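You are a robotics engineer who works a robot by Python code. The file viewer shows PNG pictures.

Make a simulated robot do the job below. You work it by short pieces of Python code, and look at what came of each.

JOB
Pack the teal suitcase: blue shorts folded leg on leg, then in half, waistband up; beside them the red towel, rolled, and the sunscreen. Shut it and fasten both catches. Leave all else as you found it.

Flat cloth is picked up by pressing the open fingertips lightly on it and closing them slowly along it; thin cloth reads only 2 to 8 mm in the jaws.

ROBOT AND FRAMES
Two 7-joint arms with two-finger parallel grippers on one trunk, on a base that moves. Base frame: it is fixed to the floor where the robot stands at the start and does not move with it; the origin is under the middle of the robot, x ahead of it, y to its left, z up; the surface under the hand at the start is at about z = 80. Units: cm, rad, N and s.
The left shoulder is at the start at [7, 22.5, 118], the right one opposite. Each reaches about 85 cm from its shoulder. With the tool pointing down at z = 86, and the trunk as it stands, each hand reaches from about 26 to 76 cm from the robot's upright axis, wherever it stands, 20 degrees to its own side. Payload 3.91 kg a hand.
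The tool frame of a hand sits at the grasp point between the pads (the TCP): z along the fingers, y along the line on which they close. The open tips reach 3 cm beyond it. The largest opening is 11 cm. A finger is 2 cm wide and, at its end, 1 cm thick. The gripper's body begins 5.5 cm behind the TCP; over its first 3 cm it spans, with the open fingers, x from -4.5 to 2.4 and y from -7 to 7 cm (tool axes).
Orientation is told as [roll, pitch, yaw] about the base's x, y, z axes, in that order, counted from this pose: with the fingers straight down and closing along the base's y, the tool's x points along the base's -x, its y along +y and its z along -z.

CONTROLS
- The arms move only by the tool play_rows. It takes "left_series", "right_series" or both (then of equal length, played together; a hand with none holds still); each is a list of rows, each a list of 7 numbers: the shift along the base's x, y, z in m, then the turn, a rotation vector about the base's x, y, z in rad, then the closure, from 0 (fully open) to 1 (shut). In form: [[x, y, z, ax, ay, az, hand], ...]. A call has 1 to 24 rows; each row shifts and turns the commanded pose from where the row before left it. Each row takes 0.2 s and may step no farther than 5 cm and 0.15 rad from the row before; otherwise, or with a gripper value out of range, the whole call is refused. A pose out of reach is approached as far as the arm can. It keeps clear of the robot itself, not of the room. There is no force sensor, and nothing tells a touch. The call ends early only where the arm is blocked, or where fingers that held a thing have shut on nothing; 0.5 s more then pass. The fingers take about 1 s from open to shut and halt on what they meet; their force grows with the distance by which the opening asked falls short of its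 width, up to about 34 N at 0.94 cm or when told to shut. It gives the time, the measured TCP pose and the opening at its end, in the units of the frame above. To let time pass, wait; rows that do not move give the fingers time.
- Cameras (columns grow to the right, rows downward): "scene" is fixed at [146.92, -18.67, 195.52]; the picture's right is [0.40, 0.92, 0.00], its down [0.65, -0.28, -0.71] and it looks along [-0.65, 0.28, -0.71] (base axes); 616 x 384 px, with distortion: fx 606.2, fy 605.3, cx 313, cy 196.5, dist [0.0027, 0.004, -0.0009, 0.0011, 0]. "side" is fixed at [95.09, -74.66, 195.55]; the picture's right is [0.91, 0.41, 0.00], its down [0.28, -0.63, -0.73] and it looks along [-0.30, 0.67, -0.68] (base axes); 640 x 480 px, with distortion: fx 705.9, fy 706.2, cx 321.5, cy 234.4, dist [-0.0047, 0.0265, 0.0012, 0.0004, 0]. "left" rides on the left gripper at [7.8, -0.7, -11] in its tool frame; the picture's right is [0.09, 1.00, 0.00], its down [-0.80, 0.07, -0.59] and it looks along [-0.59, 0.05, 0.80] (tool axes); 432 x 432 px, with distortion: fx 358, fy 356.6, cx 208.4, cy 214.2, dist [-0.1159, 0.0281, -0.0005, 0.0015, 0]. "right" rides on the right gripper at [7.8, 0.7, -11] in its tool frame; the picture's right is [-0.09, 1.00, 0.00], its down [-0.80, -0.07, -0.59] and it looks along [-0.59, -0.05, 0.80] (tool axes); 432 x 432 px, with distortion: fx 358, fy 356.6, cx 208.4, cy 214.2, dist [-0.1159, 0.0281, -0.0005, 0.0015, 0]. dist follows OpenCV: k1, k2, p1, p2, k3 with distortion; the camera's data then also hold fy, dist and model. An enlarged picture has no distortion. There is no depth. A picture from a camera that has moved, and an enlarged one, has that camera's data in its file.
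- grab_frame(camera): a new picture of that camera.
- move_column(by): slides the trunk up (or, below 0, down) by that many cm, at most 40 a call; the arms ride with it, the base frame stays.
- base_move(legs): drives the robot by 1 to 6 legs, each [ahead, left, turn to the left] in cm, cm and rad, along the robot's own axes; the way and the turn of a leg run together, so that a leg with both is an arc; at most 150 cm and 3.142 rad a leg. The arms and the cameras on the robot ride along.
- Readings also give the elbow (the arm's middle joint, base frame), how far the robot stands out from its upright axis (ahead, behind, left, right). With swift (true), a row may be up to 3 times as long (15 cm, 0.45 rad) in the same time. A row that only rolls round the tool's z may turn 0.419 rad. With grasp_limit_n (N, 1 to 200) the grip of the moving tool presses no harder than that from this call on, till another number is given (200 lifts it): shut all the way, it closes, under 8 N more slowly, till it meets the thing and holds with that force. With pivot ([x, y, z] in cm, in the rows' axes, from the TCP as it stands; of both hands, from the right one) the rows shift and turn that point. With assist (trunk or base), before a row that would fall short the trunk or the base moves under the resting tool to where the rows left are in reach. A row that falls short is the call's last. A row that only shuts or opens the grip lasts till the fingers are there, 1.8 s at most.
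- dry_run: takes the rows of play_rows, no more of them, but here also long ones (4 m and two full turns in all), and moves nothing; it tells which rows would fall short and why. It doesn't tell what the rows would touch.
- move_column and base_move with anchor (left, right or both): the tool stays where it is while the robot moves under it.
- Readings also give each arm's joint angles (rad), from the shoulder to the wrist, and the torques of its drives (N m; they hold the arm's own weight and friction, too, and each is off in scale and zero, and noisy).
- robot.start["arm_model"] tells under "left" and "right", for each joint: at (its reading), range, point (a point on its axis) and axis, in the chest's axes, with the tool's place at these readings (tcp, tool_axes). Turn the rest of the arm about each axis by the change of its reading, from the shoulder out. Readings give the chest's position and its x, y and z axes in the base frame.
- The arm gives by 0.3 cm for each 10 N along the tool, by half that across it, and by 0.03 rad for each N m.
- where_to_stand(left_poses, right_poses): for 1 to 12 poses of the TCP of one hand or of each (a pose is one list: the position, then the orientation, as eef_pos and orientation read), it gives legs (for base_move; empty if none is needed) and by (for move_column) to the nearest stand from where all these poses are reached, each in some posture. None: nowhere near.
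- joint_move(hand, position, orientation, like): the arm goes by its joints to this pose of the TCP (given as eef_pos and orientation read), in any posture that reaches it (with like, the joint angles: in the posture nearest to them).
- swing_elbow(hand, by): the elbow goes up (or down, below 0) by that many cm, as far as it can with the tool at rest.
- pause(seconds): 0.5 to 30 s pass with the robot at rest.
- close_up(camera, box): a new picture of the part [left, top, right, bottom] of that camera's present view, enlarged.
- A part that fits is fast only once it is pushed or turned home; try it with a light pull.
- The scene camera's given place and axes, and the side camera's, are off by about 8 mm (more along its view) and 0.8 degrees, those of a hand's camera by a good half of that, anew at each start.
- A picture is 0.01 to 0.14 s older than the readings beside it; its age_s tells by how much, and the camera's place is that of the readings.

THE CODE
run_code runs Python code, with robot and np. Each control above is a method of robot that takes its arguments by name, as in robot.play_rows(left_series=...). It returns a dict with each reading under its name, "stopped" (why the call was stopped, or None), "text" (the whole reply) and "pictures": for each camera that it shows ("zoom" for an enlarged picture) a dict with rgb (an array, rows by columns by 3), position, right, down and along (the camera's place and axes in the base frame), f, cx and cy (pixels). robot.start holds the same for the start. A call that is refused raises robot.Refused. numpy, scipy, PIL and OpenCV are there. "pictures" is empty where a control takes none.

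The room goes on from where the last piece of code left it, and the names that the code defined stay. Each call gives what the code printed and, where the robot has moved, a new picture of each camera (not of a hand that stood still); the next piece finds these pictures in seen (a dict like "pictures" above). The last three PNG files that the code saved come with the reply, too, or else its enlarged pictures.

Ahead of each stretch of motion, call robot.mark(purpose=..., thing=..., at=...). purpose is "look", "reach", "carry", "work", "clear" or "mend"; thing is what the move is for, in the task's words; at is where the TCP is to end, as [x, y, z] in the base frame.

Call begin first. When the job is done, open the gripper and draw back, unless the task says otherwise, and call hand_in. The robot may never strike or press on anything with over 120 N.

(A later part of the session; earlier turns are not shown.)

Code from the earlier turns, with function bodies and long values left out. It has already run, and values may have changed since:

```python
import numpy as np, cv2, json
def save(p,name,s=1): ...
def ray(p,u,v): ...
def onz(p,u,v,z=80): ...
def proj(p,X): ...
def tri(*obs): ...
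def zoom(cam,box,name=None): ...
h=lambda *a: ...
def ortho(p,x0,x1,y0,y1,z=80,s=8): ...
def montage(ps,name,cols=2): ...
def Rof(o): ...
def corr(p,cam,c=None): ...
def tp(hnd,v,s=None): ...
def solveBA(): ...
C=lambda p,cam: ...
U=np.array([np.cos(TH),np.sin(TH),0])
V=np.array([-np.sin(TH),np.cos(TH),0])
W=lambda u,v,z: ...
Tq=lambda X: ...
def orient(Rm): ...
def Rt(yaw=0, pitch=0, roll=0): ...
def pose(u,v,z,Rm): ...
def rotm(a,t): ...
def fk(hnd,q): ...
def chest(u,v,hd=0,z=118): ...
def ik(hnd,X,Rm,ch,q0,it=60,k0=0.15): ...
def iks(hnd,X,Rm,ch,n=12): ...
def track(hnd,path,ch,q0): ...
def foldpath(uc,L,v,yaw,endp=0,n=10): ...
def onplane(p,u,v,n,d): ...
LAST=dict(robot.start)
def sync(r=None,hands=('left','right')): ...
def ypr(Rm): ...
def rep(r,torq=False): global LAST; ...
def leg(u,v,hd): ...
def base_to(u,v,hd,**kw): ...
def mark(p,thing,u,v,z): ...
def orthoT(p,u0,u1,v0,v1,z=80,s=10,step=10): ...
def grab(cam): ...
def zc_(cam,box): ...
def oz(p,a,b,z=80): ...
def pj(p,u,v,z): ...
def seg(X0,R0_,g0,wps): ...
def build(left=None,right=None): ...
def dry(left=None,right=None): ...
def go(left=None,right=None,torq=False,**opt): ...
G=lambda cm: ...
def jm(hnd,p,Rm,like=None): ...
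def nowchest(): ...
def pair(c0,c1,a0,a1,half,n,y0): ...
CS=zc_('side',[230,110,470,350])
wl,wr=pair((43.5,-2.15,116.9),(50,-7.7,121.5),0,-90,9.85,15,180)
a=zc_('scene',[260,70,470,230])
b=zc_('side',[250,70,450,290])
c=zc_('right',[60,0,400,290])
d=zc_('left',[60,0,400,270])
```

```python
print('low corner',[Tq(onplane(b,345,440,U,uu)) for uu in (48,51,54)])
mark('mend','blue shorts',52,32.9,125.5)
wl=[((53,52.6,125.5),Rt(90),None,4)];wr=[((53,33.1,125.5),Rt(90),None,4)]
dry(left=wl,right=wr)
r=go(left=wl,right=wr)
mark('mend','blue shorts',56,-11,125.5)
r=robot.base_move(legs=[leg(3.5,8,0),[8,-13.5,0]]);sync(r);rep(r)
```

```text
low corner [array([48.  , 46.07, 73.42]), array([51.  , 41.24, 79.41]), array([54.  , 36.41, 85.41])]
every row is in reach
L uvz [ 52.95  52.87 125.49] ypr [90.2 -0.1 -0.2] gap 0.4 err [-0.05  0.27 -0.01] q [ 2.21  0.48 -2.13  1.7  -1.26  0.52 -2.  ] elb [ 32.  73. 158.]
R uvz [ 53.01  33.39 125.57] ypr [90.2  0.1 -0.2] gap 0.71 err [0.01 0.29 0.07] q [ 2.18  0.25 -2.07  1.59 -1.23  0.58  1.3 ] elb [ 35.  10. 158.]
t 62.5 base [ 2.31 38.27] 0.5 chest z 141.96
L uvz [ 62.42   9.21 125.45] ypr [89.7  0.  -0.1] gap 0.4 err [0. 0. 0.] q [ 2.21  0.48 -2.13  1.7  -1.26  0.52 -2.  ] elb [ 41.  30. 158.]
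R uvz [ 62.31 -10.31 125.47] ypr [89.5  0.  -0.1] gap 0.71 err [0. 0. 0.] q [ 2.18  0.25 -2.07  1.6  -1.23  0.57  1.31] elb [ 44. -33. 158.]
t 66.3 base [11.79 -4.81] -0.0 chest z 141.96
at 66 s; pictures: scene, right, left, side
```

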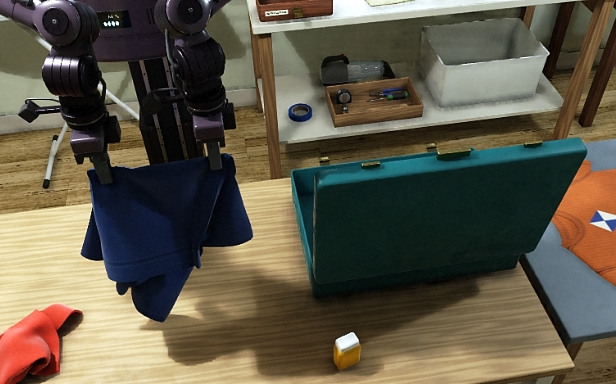

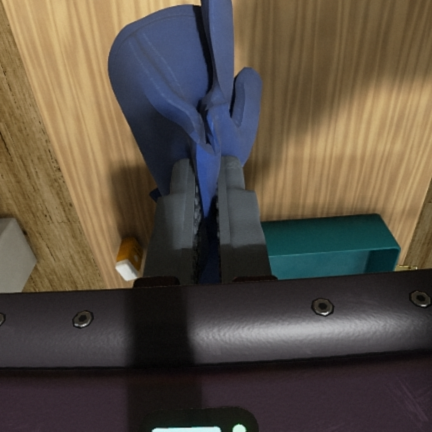

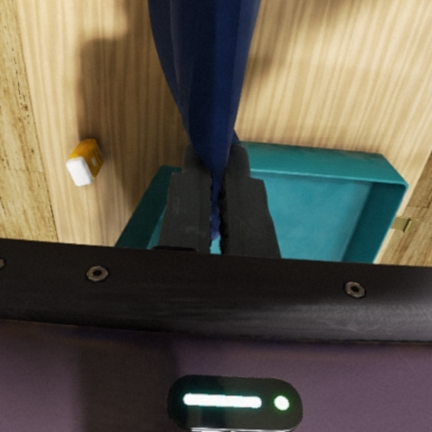

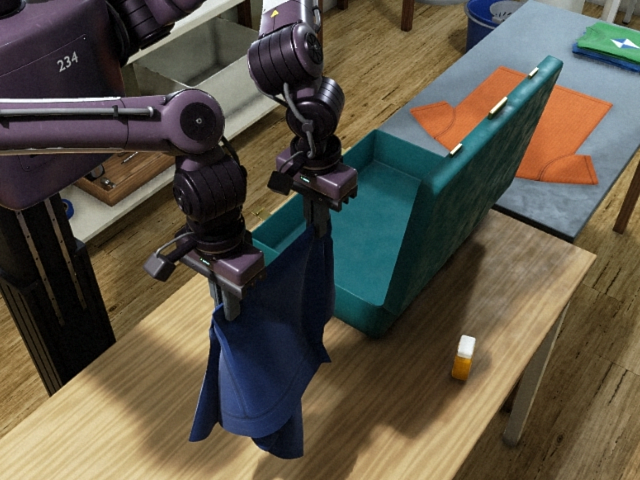

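```python
a=zc_('scene',[50,140,290,330]);b=zc_('side',[160,210,380,470])
save(a,'a.png',2);save(b,'b.png',2)
```

```text
at 69 s; pictures: a.png, b.png
```

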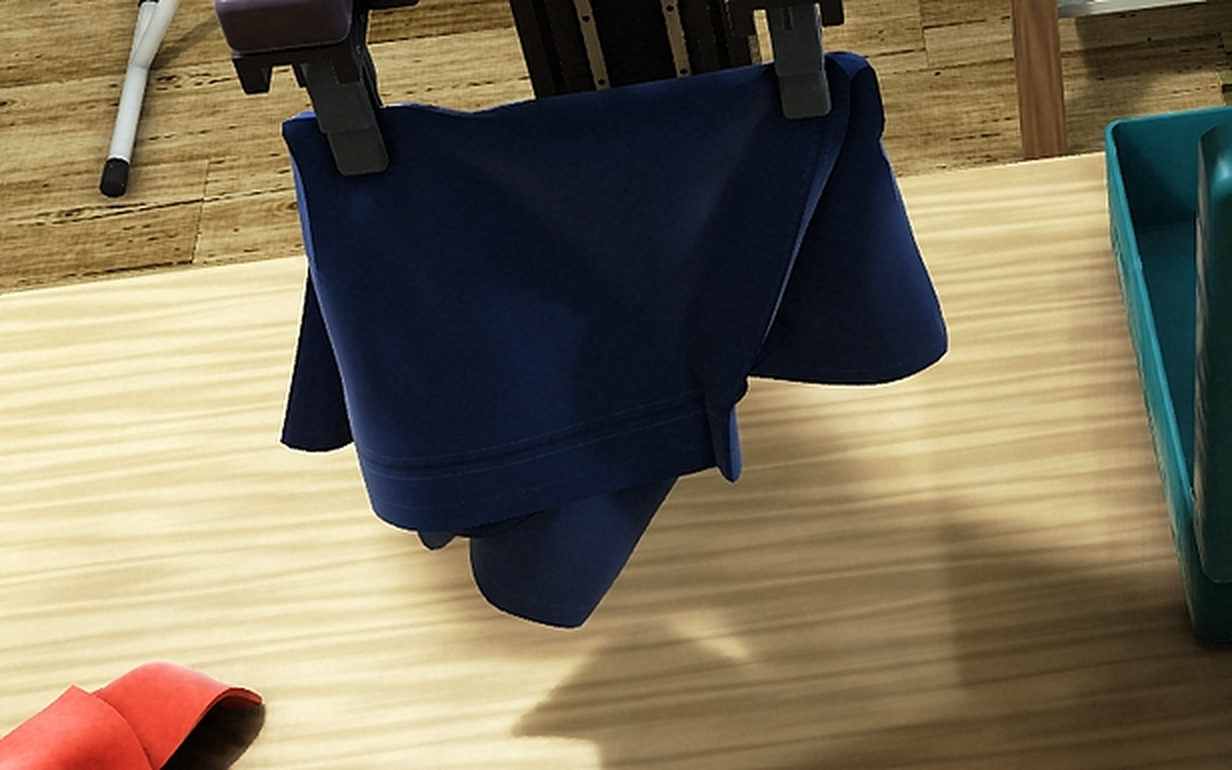

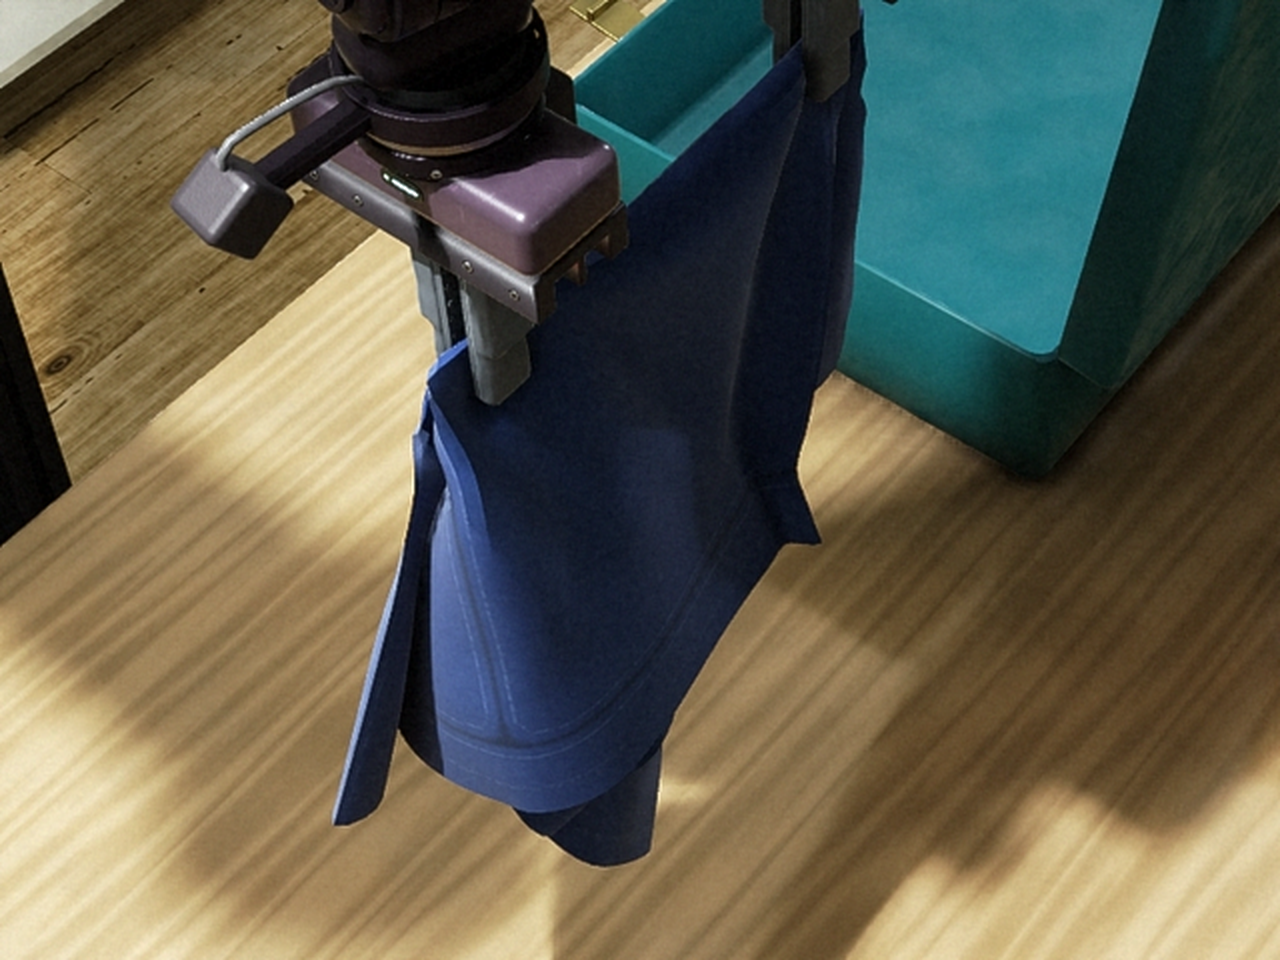

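```python
pth=[((70,120),5),((69,112),3),((66.5,105.5),3),((62.5,103),2),((57,97),3),((52,90),3),((48.5,85.2),3)]
wl=[((u,9.2,z),Rt(90),None,n) for (u,z),n in pth];wr=[((u,-10.3,z),Rt(90),None,n) for (u,z),n in pth]
dry(left=wl,right=wr)
mark('mend','blue shorts',48.5,-10.3,85.2)
r=go(left=wl,right=wr)
a=zc_('scene',[50,200,310,384]);b=zc_('side',[130,260,420,480])
save(a,'a.png',2);save(b,'b.png',2)
```

```text
every row is in reach
L uvz [48.41  9.35 85.27] ypr [90.2 -0.1 -0.3] gap 0.4 err [-0.09  0.15  0.07] q [ 1.22  0.48 -2.2   1.57 -0.77 -0.31 -2.08] elb [ 44.  30. 132.]
R uvz [ 48.32 -10.15  85.38] ypr [90.2 -0.  -0.1] gap 0.71 err [-0.18  0.15  0.18] q [ 1.22  0.21 -2.19  1.45 -0.84 -0.28  1.25] elb [ 46. -32. 131.]
t 76.4 base [11.78 -4.8 ] -0.0 chest z 142.05
at 77 s; pictures: scene, right, left, side, a.png, b.png
```

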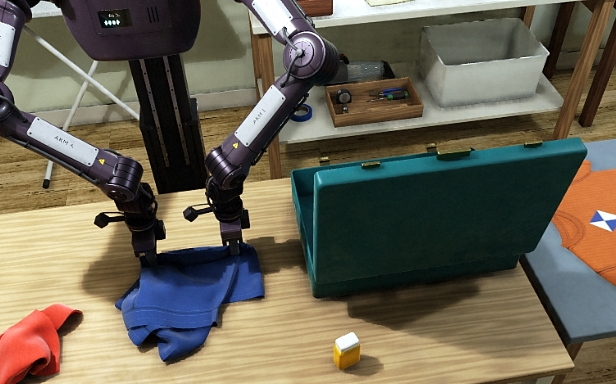

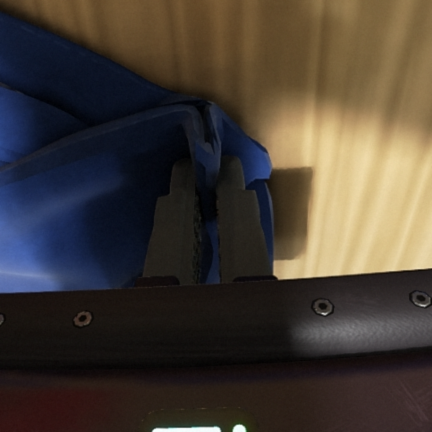

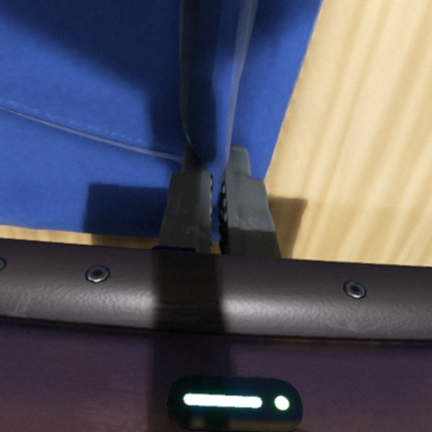

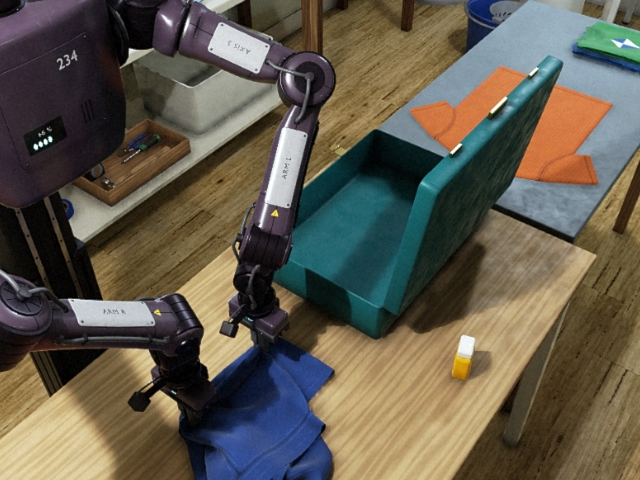

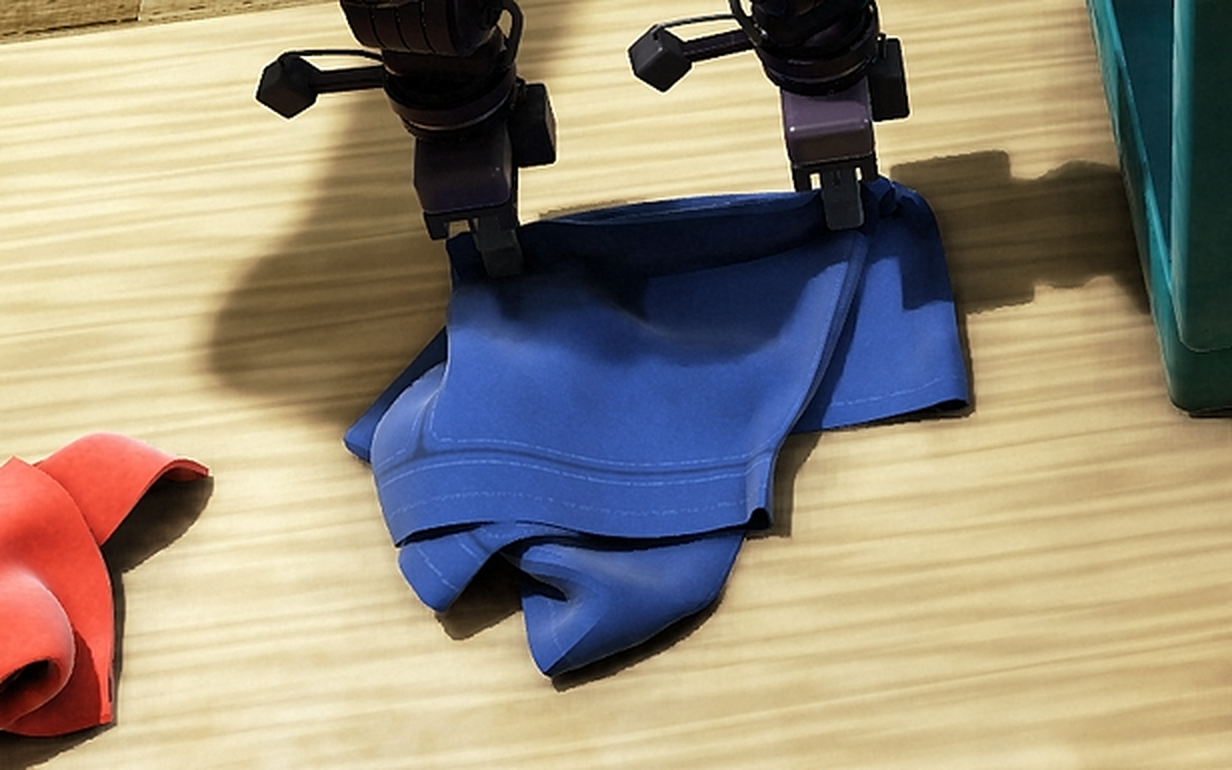

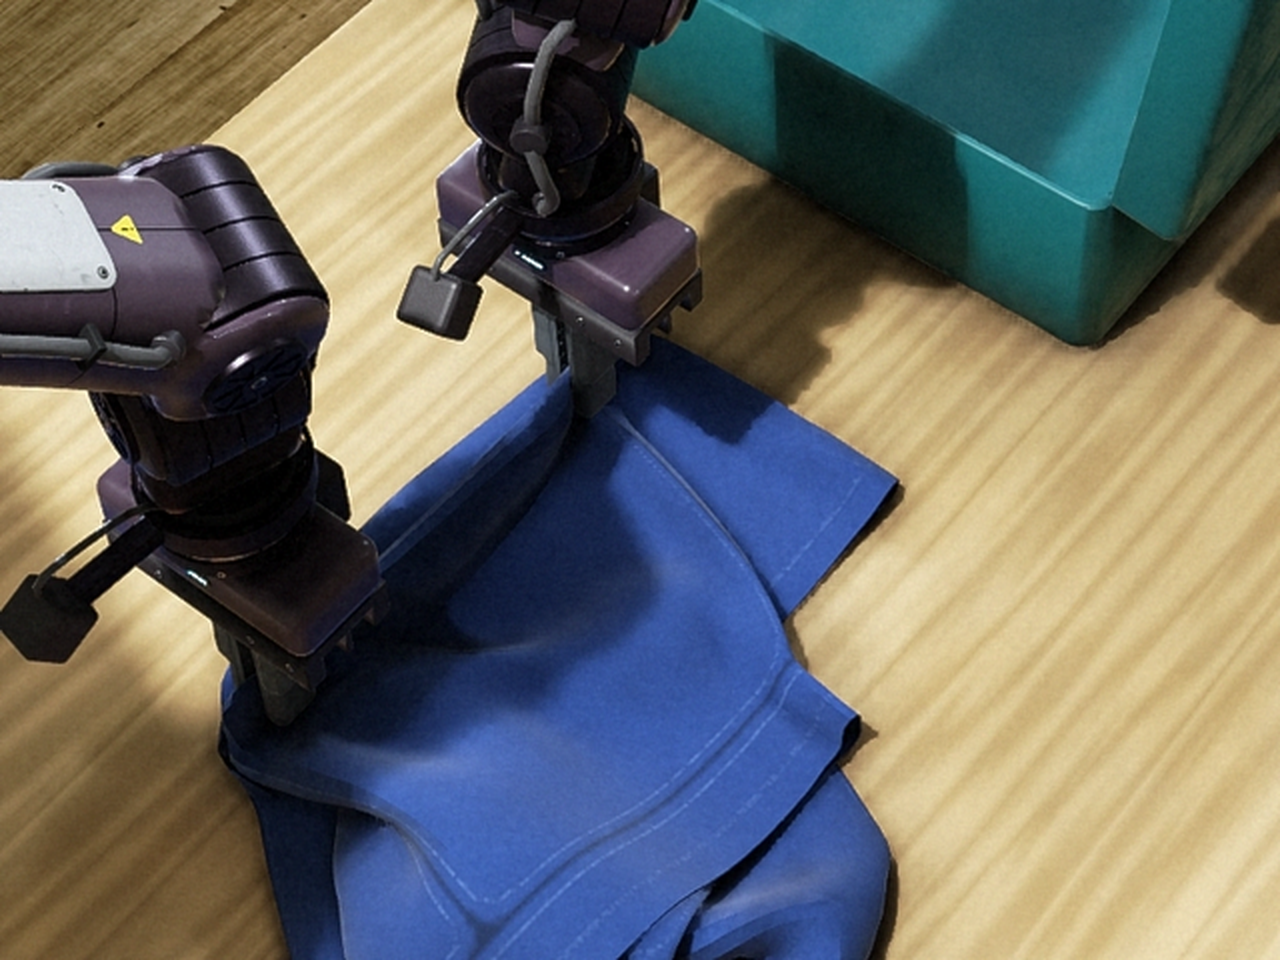

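```python
save(orthoT(a,40,85,-25,22,z=81.5,s=16),'o1.png')
wl=[(None,None,G(1.5),1),((47,9.2,85.4),None,G(4),3),((45.5,9.2,89),None,None,2),((54,8,95),Rt(130),G(5),5),((65,6,95),Rt(180),None,7)]
wr=[(None,None,G(1.5),1),((47,-10.3,85.4),None,G(4),3),((45.5,-10.3,89),None,None,2),((54,-13,95),Rt(130),G(5),5),((65,-15,95),Rt(180),None,7)]
dry(left=wl,right=wr)
mark('mend','blue shorts',65,-15,95)
r=go(left=wl,right=wr)
a=zc_('scene',[50,200,310,384]);b=zc_('side',[130,260,420,480])
save(a,'a.png',2)
```

```text
every row is in reach
L uvz [64.93  6.08 95.02] ypr [179.9  -0.    0.1] gap 5.08 err [-0.07  0.08  0.02] q [ 1.25  0.32 -1.75  1.11 -1.19 -0.15 -0.78] elb [ 46.  25. 132.]
R uvz [ 64.82 -14.88  95.11] ypr [-179.9    0.2    0.3] gap 5.12 err [-0.18  0.12  0.11] q [ 1.5   0.21 -2.23  1.21 -0.91  0.16 -0.5 ] elb [ 48. -32. 139.]
t 85.8 base [11.78 -4.8 ] -0.0 chest z 141.93
at 86 s; pictures: scene, right, left, side, o1.png, a.png
```

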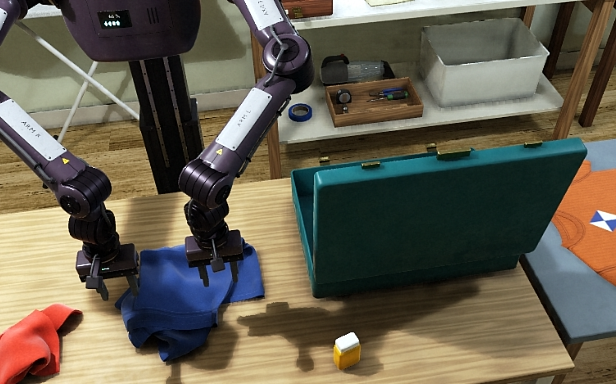

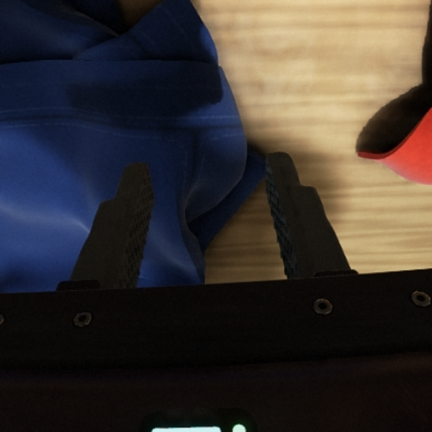

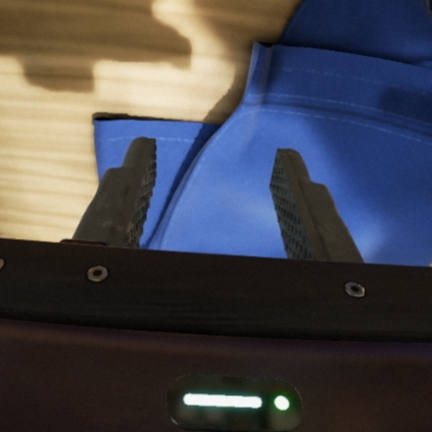

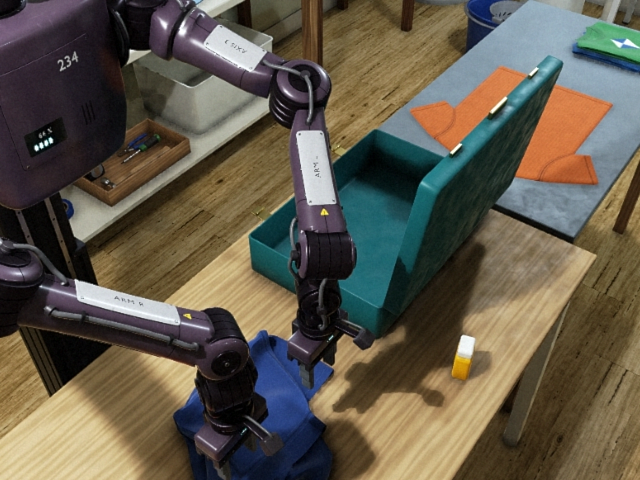

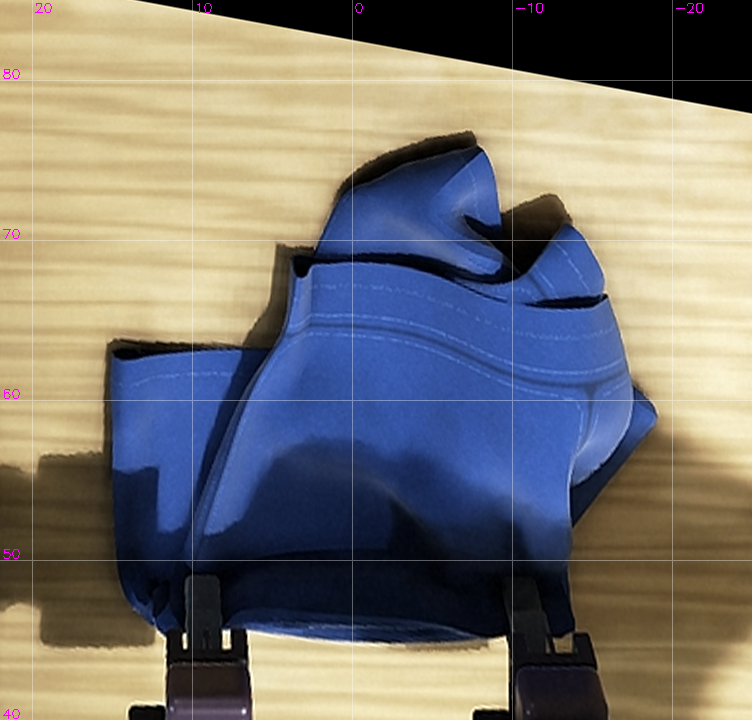

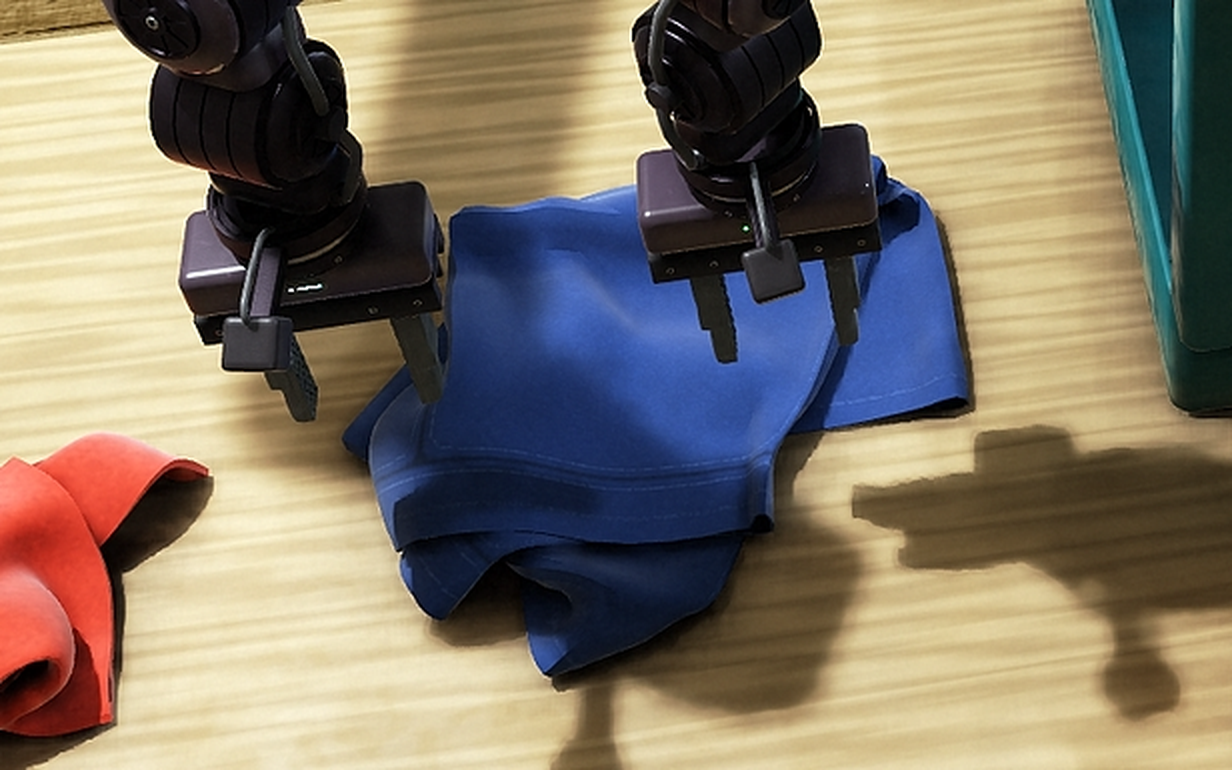

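```python
def bright(p,g=1.8):
    x=p['rgb'].astype(float)/255
    return (np.clip(x**(1/g),0,1)*255).astype(np.uint8)
Lh=zc_('left',[130,0,432,240]);Rh=zc_('right',[0,0,300,240]);sz=zc_('scene',[105,295,235,376])
montage([bright(Lh,1.3),bright(Rh,2.0)],'m.png');save(bright(sz,1.4),'a.png',2)
Ls=C(seen['left'],'left');Rs=C(seen['right'],'right')
print('U corner',*[Tq(x) if i==0 else x for i,x in enumerate(tri((Ls,255,42),(a,386,260)))])
print('centre edge',*[Tq(x) if i==0 else x for i,x in enumerate(tri((Rs,220,66),(a,200,275)))])
print('centre seam',*[Tq(x) if i==0 else x for i,x in enumerate(tri((Rs,180,128),(a,213,227)))])
```

```text
U corner [68.31  3.78 81.04] [0.06, 0.06]
centre edge [ 66.57 -15.76  81.03] [0.01, 0.01]
centre seam [ 64.68 -13.23  86.55] [0.05, 0.05]
at 86 s; pictures: m.png, a.png
```

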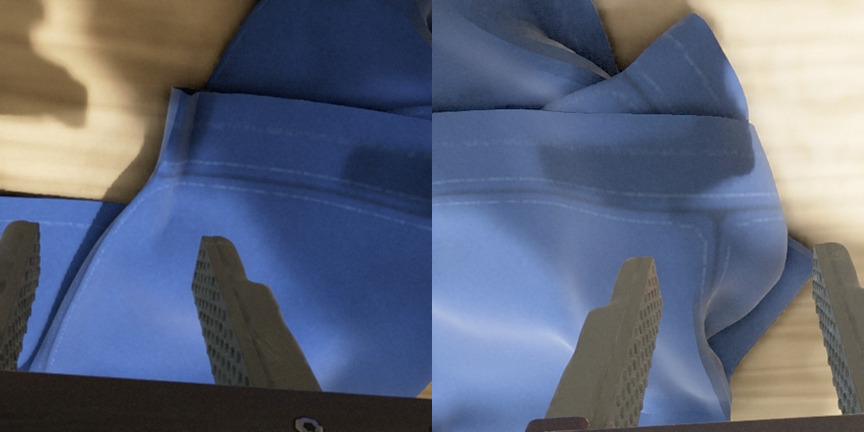

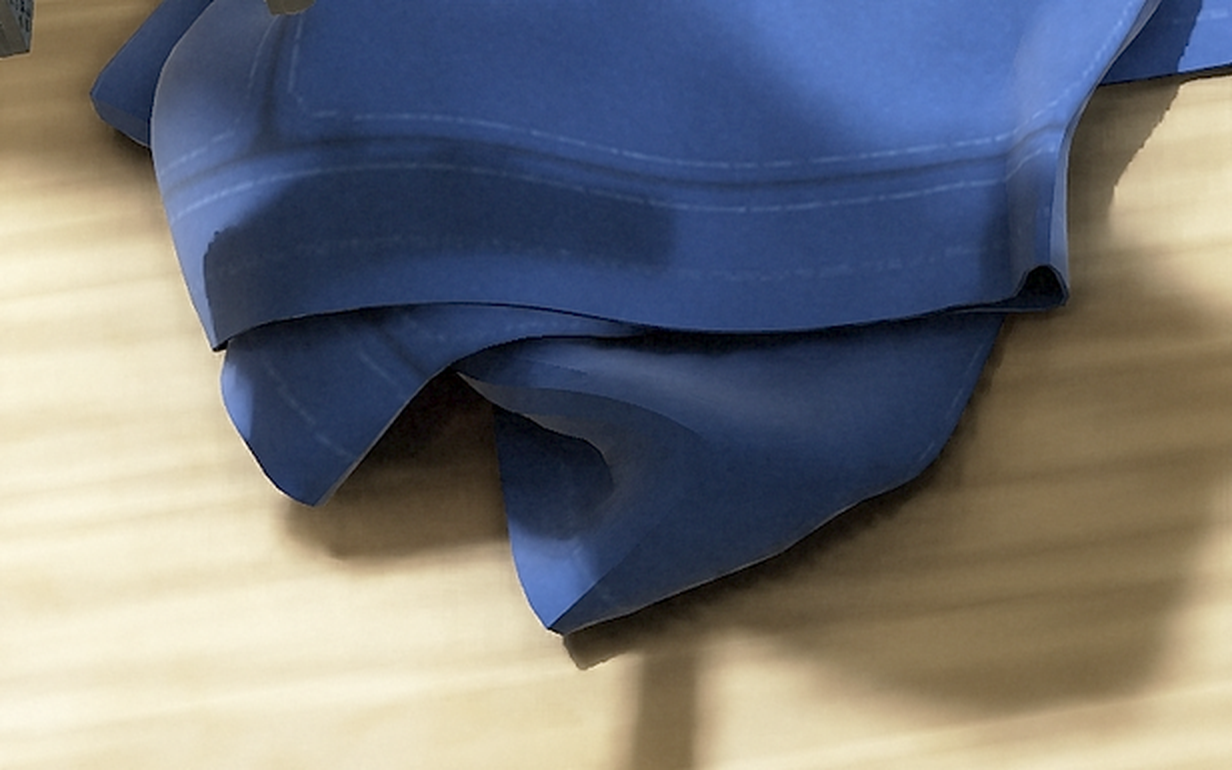

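```python
wl=[((66.6,3.3,94),Rt(270),G(5.5),11),((66.6,3.3,84.5),None,None,4),((66.6,3.3,83.2),None,None,2)]
wr=[((64.7,-13.7,94),Rt(180),G(7.5),11),((64.7,-13.7,86),None,None,4),((64.7,-13.7,84.6),None,None,2)]
dry(left=wl,right=wr)
```

```text
every row is in reach
at 86 s; pictures: scene, side
```

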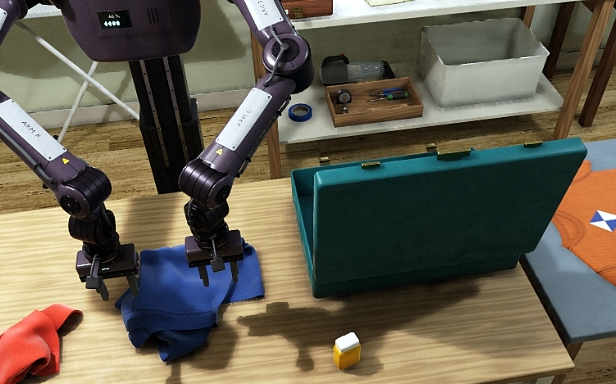

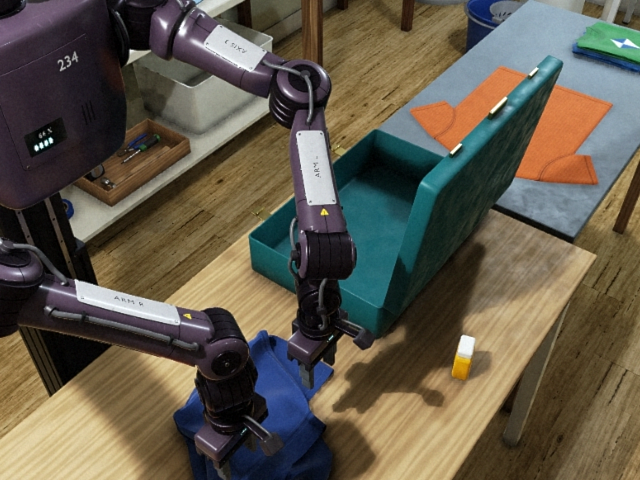

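```python
mark('mend','blue shorts',66.6,3.3,83.2)
wl=[((66.6,3.3,91),Rt(270),G(5.5),11),((66.6,3.3,84.5),None,None,3),((66.6,3.3,83.2),None,None,2)]
wr=[((64.7,-13.7,92),Rt(180),G(7.5),11),((64.7,-13.7,86),None,None,3),((64.7,-13.7,84.6),None,None,2)]
r=go(left=wl,right=wr)
```

```text
L uvz [66.87  3.12 83.38] ypr [-90.2   0.5  -0.1] gap 5.36 err [ 0.27 -0.18  0.18] q [ 0.94 -0.15 -1.04  0.07 -0.88 -0.55 -0.16] elb [ 43.  11. 126.]
R uvz [ 64.57 -13.58  84.7 ] ypr [-179.8    0.1    0.4] gap 7.53 err [-0.13  0.12  0.1 ] q [ 1.19  0.04 -2.2   0.76 -0.84  0.15 -0.67] elb [ 46. -27. 130.]
t 90.0 base [11.78 -4.8 ] -0.0 chest z 141.98
at 90 s; pictures: scene, right, left, side
```

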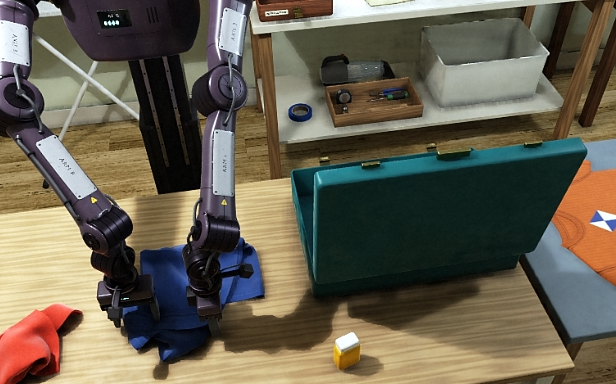

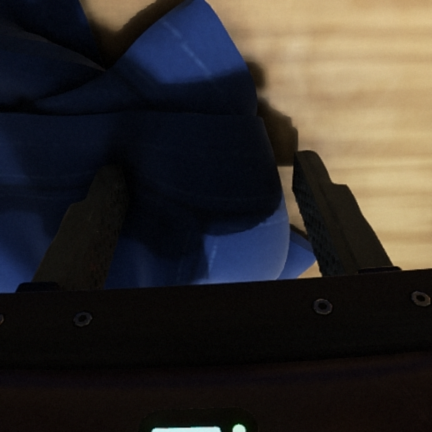

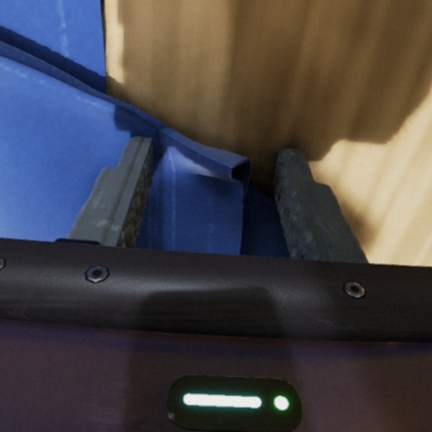

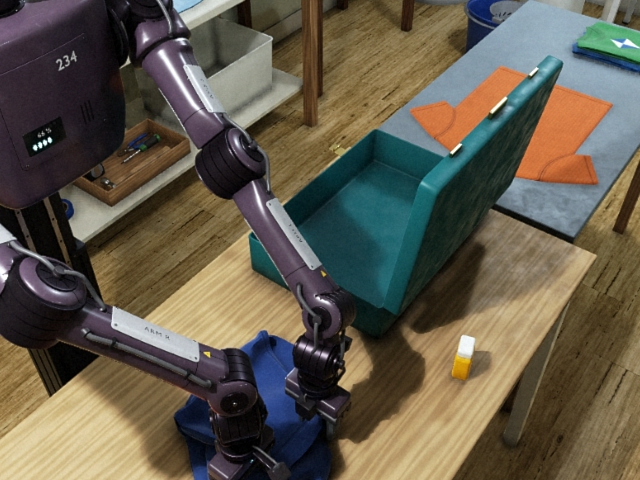

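```python
mark('mend','blue shorts',64.2,3.3,83.2)
r=go(left=[(None,None,G(4.9),1),((64.5,3.2,83.15),None,G(0.5),7),((64.2,3.2,83.2),None,1,1),(None,None,1,2)],
     right=[(None,None,G(6.8),1),((64.7,-12.3,84.6),None,G(0.7),7),((64.7,-12.1,84.6),None,1,1),(None,None,1,2)])
mark('mend','blue shorts',53,3.2,99)
wl=[((63.5,3.2,86),None,None,2),((53,3.2,99),None,None,7)];wr=[((64,-12.3,87.5),None,None,2),((53.5,-13.3,100),None,None,7)]
dry(left=wl+[((42,3.2,100),None,None,3),((26,3.2,84.5),None,None,6)],right=wr+[((42,-13.3,100),None,None,3),((26,-13.3,85),None,None,6)])
r=go(left=wl,right=wr)
a=zc_('scene',[50,200,310,384]);b=zc_('side',[130,260,420,480])
save(a,'a.png',2)
```

```text
L uvz [64.39  2.99 83.41] ypr [-90.1   0.1  -0.2] gap 0.74 err [ 0.19 -0.21  0.21] q [ 0.84  0.06 -1.16  0.54 -1.   -0.6   0.14] elb [ 42.  18. 122.]
R uvz [ 64.63 -11.84  84.84] ypr [-179.7    0.2    0.5] gap 1.12 err [-0.07  0.26  0.24] q [ 1.18 -0.01 -2.19  0.71 -0.86  0.16 -0.67] elb [ 46. -25. 129.]
t 97.6 base [11.79 -4.79] -0.0 chest z 141.91
every row is in reach
L uvz [53.12  2.83 99.16] ypr [-90.1  -0.2  -0.6] gap 0.56 err [ 0.12 -0.37  0.16] q [ 1.05  0.48 -1.45  1.65 -1.45 -0.47  1.11] elb [ 43.  30. 129.]
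R uvz [ 53.27 -12.8  100.2 ] ypr [-179.6    0.2    1. ] gap 1.08 err [-0.23  0.5   0.2 ] q [ 1.51  0.43 -2.01  1.75 -1.1  -0.13 -0.28] elb [ 47. -38. 139.]
t 100.0 base [11.78 -4.8 ] -0.0 chest z 142.01
at 100 s; pictures: scene, right, left, side, a.png
```

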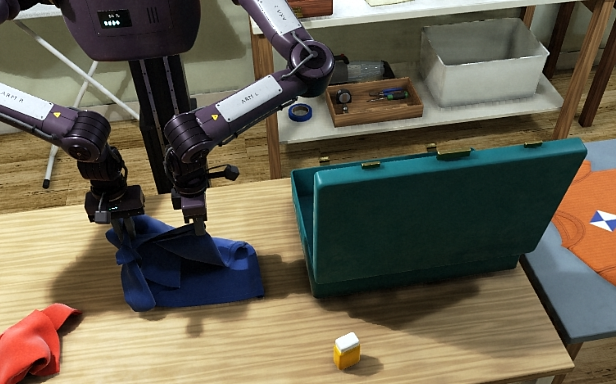

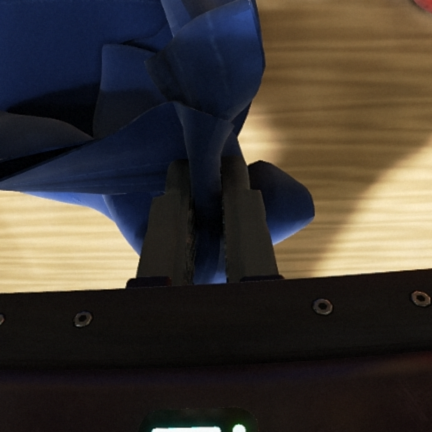

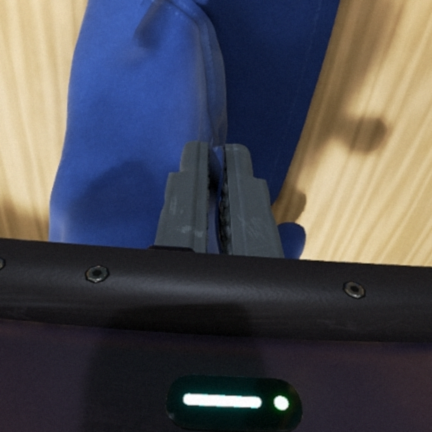

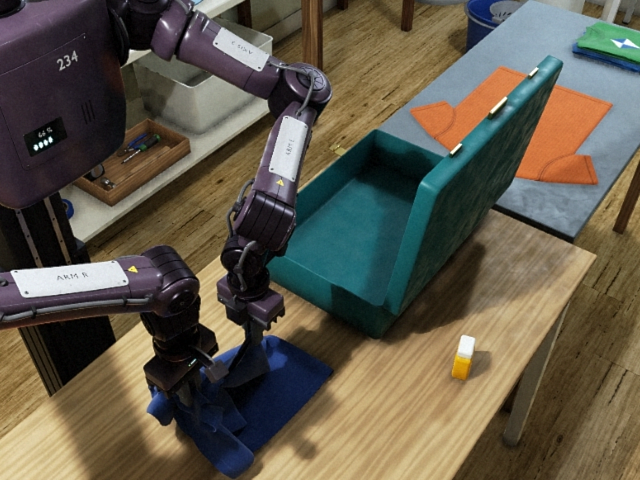

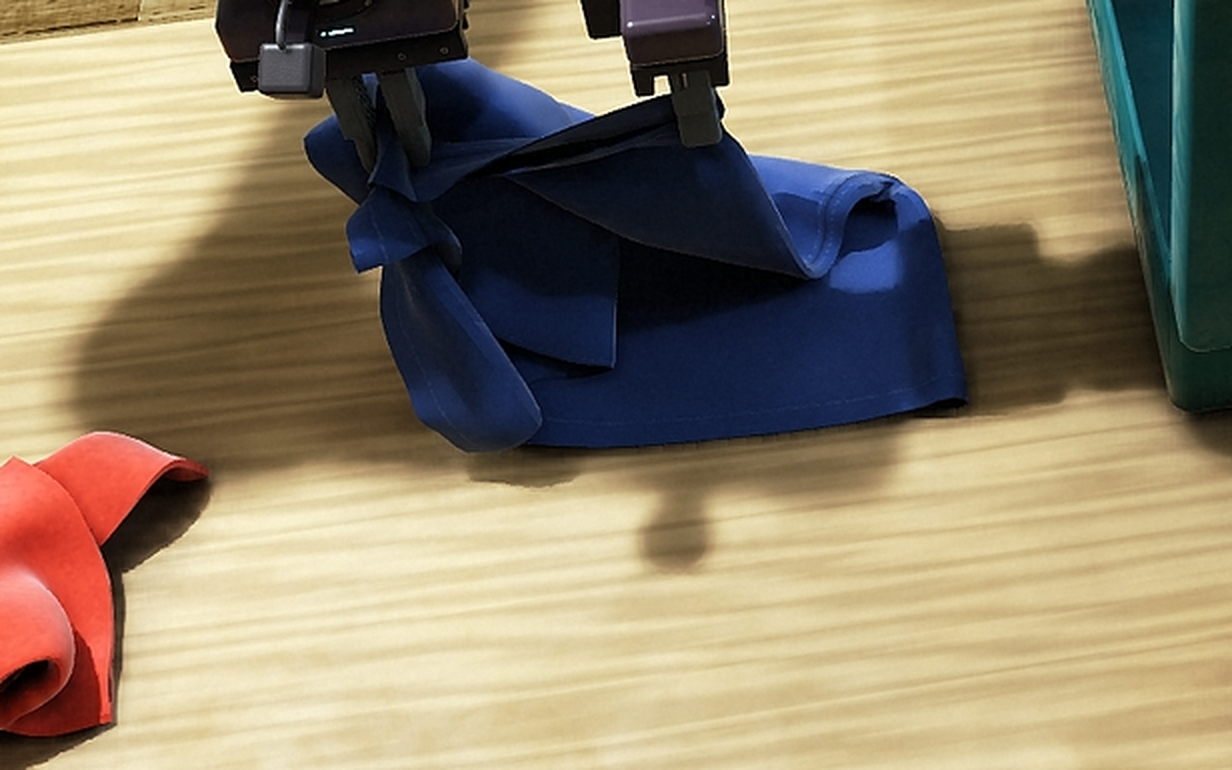

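```python
mark('mend','blue shorts',28.5,2.8,84.4)
wl=[((46,2.8,101),None,None,3),((39,2.8,99),None,None,3),((32,2.8,91),None,None,3),((28.5,2.8,84.4),None,None,3)]
wr=[((46,-12.0,102),None,None,3),((39,-12,100),None,None,3),((32,-12,92),None,None,3),((28.5,-12,85),None,None,3)]
dry(left=wl,right=wr)
r=go(left=wl,right=wr)
a=zc_('scene',[70,160,310,340]);b=zc_('side',[70,250,370,475])
save(a,'a.png',2);save(b,'b.png',2)
```

```text
every row is in reach
L uvz [28.36  2.75 84.47] ypr [-90.1   0.2   0.1] gap 0.56 err [-0.14 -0.05  0.07] q [ 0.86  0.42 -2.12  1.83 -0.85 -0.83  1.28] elb [ 39.  28. 123.]
R uvz [ 28.35 -11.73  85.76] ypr [-179.8   -0.5    0.4] gap 1.08 err [-0.15  0.27  0.76] q [ 0.98  0.33 -2.23  1.87 -0.85 -0.79 -0.13] elb [ 42. -35. 125.]
t 103.2 base [11.79 -4.79] -0.0 chest z 141.98
at 103 s; pictures: scene, right, left, side, a.png, b.png
```

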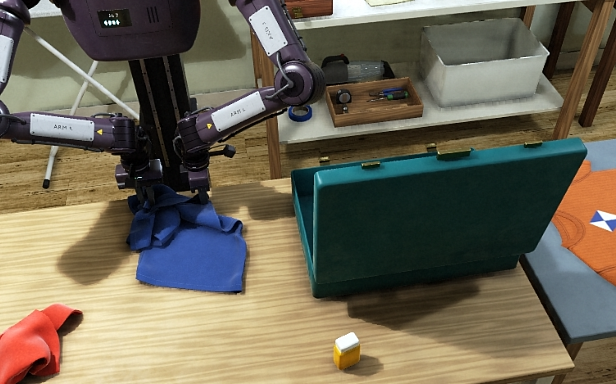

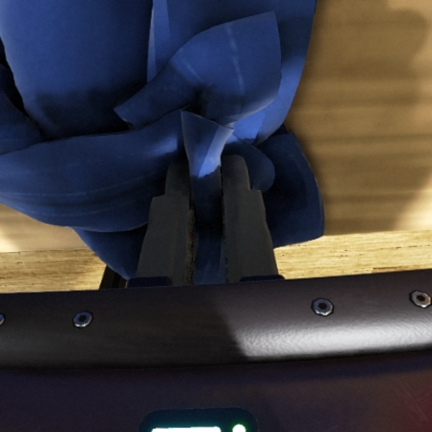

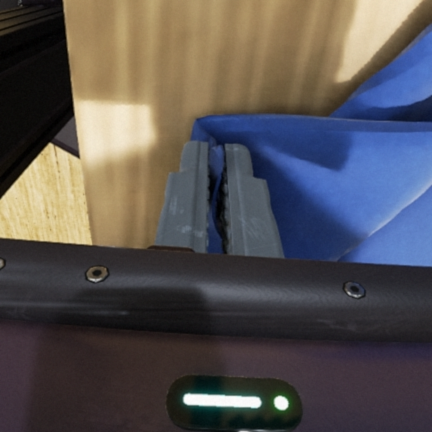

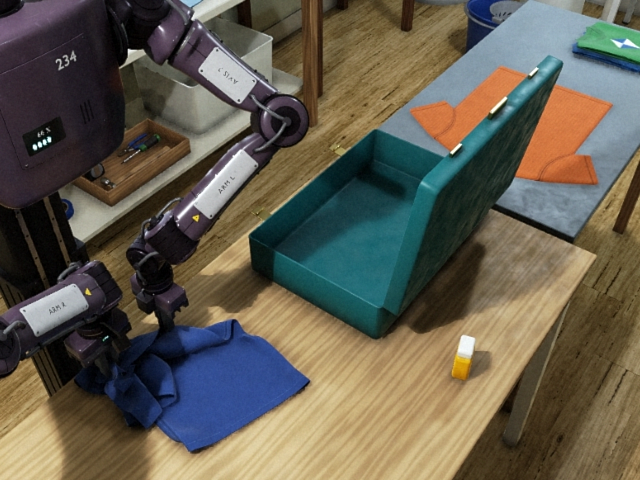

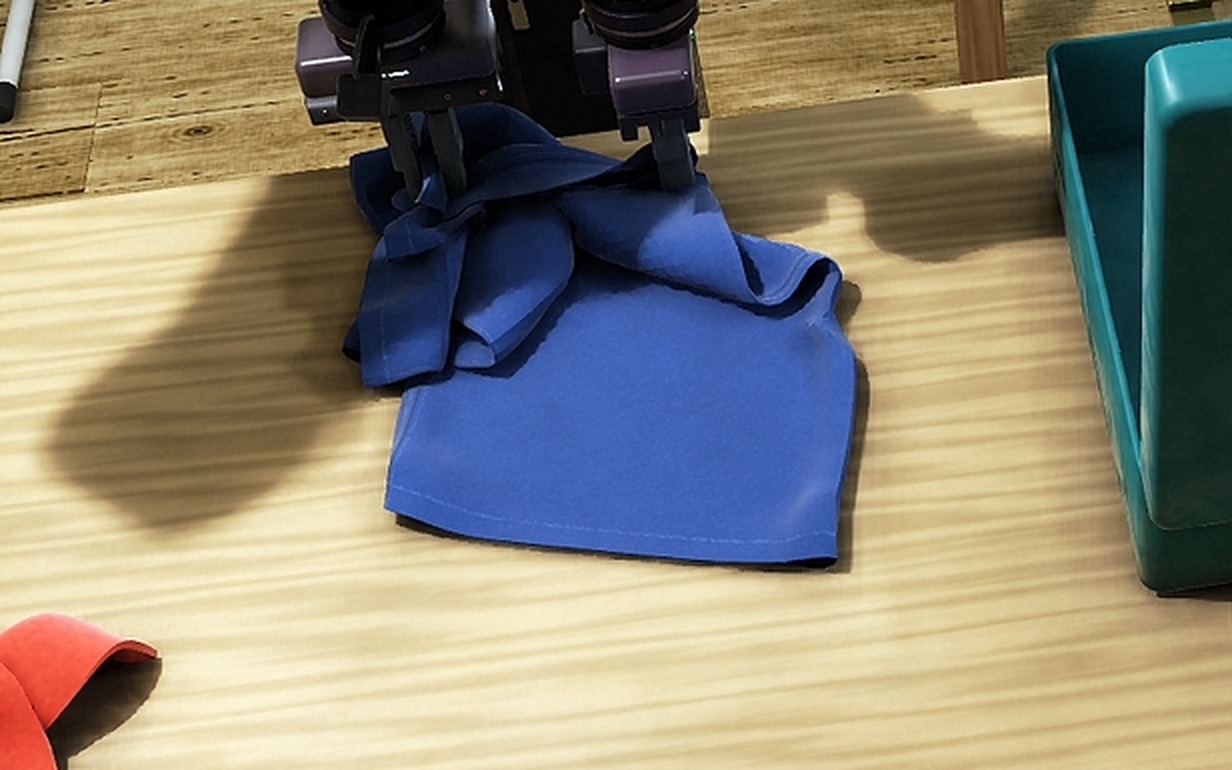

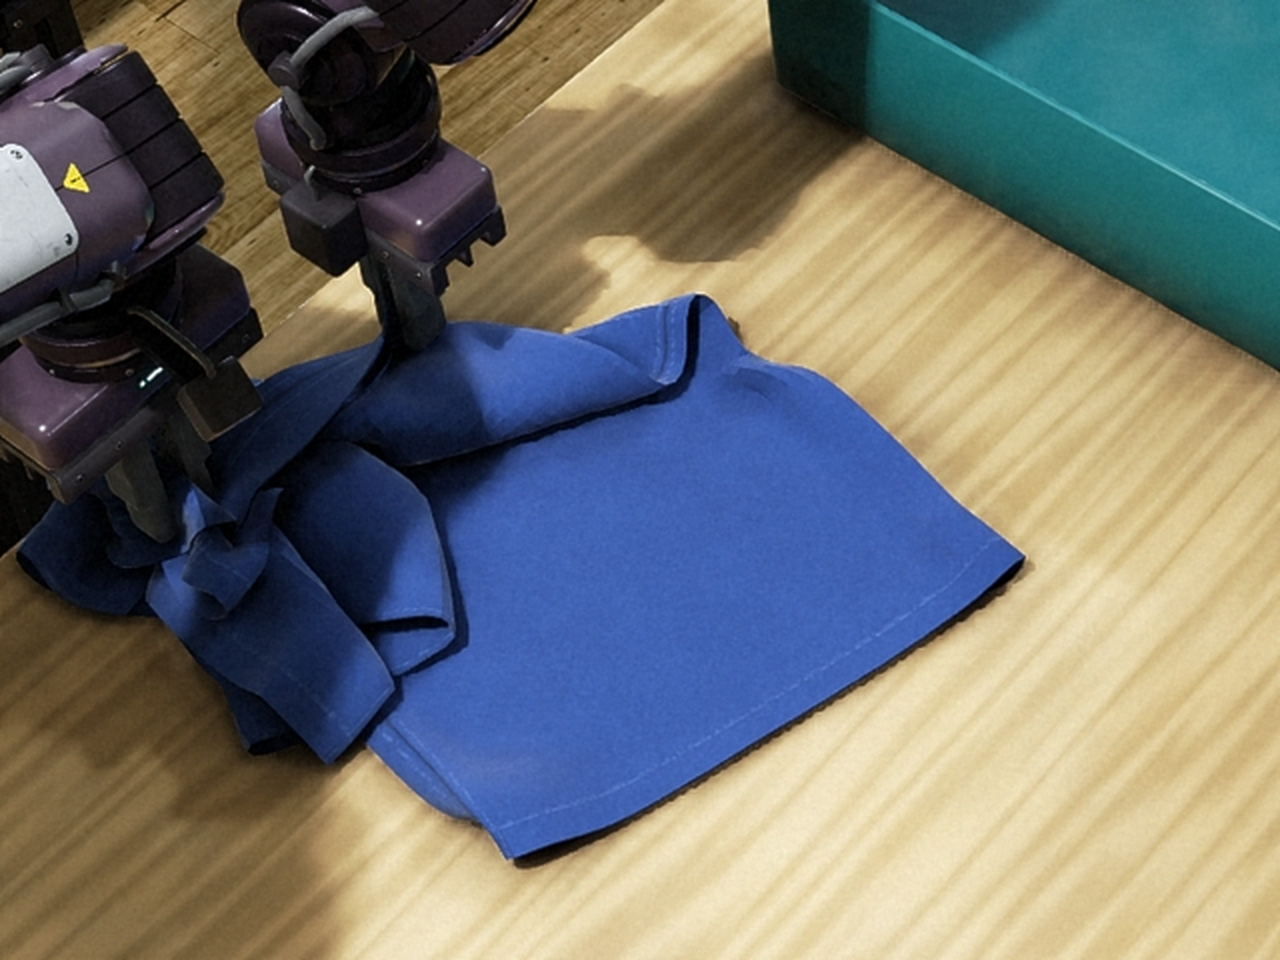

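```python
mark('mend','blue shorts',33,-15,96)
wr=[((28.5,-12,86.3),None,G(2),2),((28.5,-12.5,87),None,G(5),2),((29,-13,91),None,None,2),((33,-15,96),None,None,3)]
dry(right=wr)
r=go(right=wr)
a=zc_('scene',[100,170,260,300]);b=zc_('side',[60,310,260,460]);Rh=zc_('right',[0,0,432,290])
save(bright(a,1.5),'a.png',2);save(bright(b,1.5),'b.png',2);save(bright(Rh,1.8),'c.png',2)
```

```text
every row is in reach
L uvz [28.39  2.81 84.5 ] ypr [-90.1   0.3   0.1] gap 0.56 err [-0.11  0.01  0.1 ] q [ 0.86  0.42 -2.12  1.83 -0.85 -0.83  1.28] elb [ 39.  28. 123.]
R uvz [ 32.8  -14.86  96.06] ypr [179.8   0.1   0.2] gap 5.02 err [-0.2   0.14  0.06] q [ 1.2   0.52 -2.08  2.19 -1.16 -0.66  0.05] elb [ 44. -41. 131.]
t 106.3 base [11.79 -4.79] -0.0 chest z 141.93
at 107 s; pictures: scene, right, side, a.png, b.png, c.png
```

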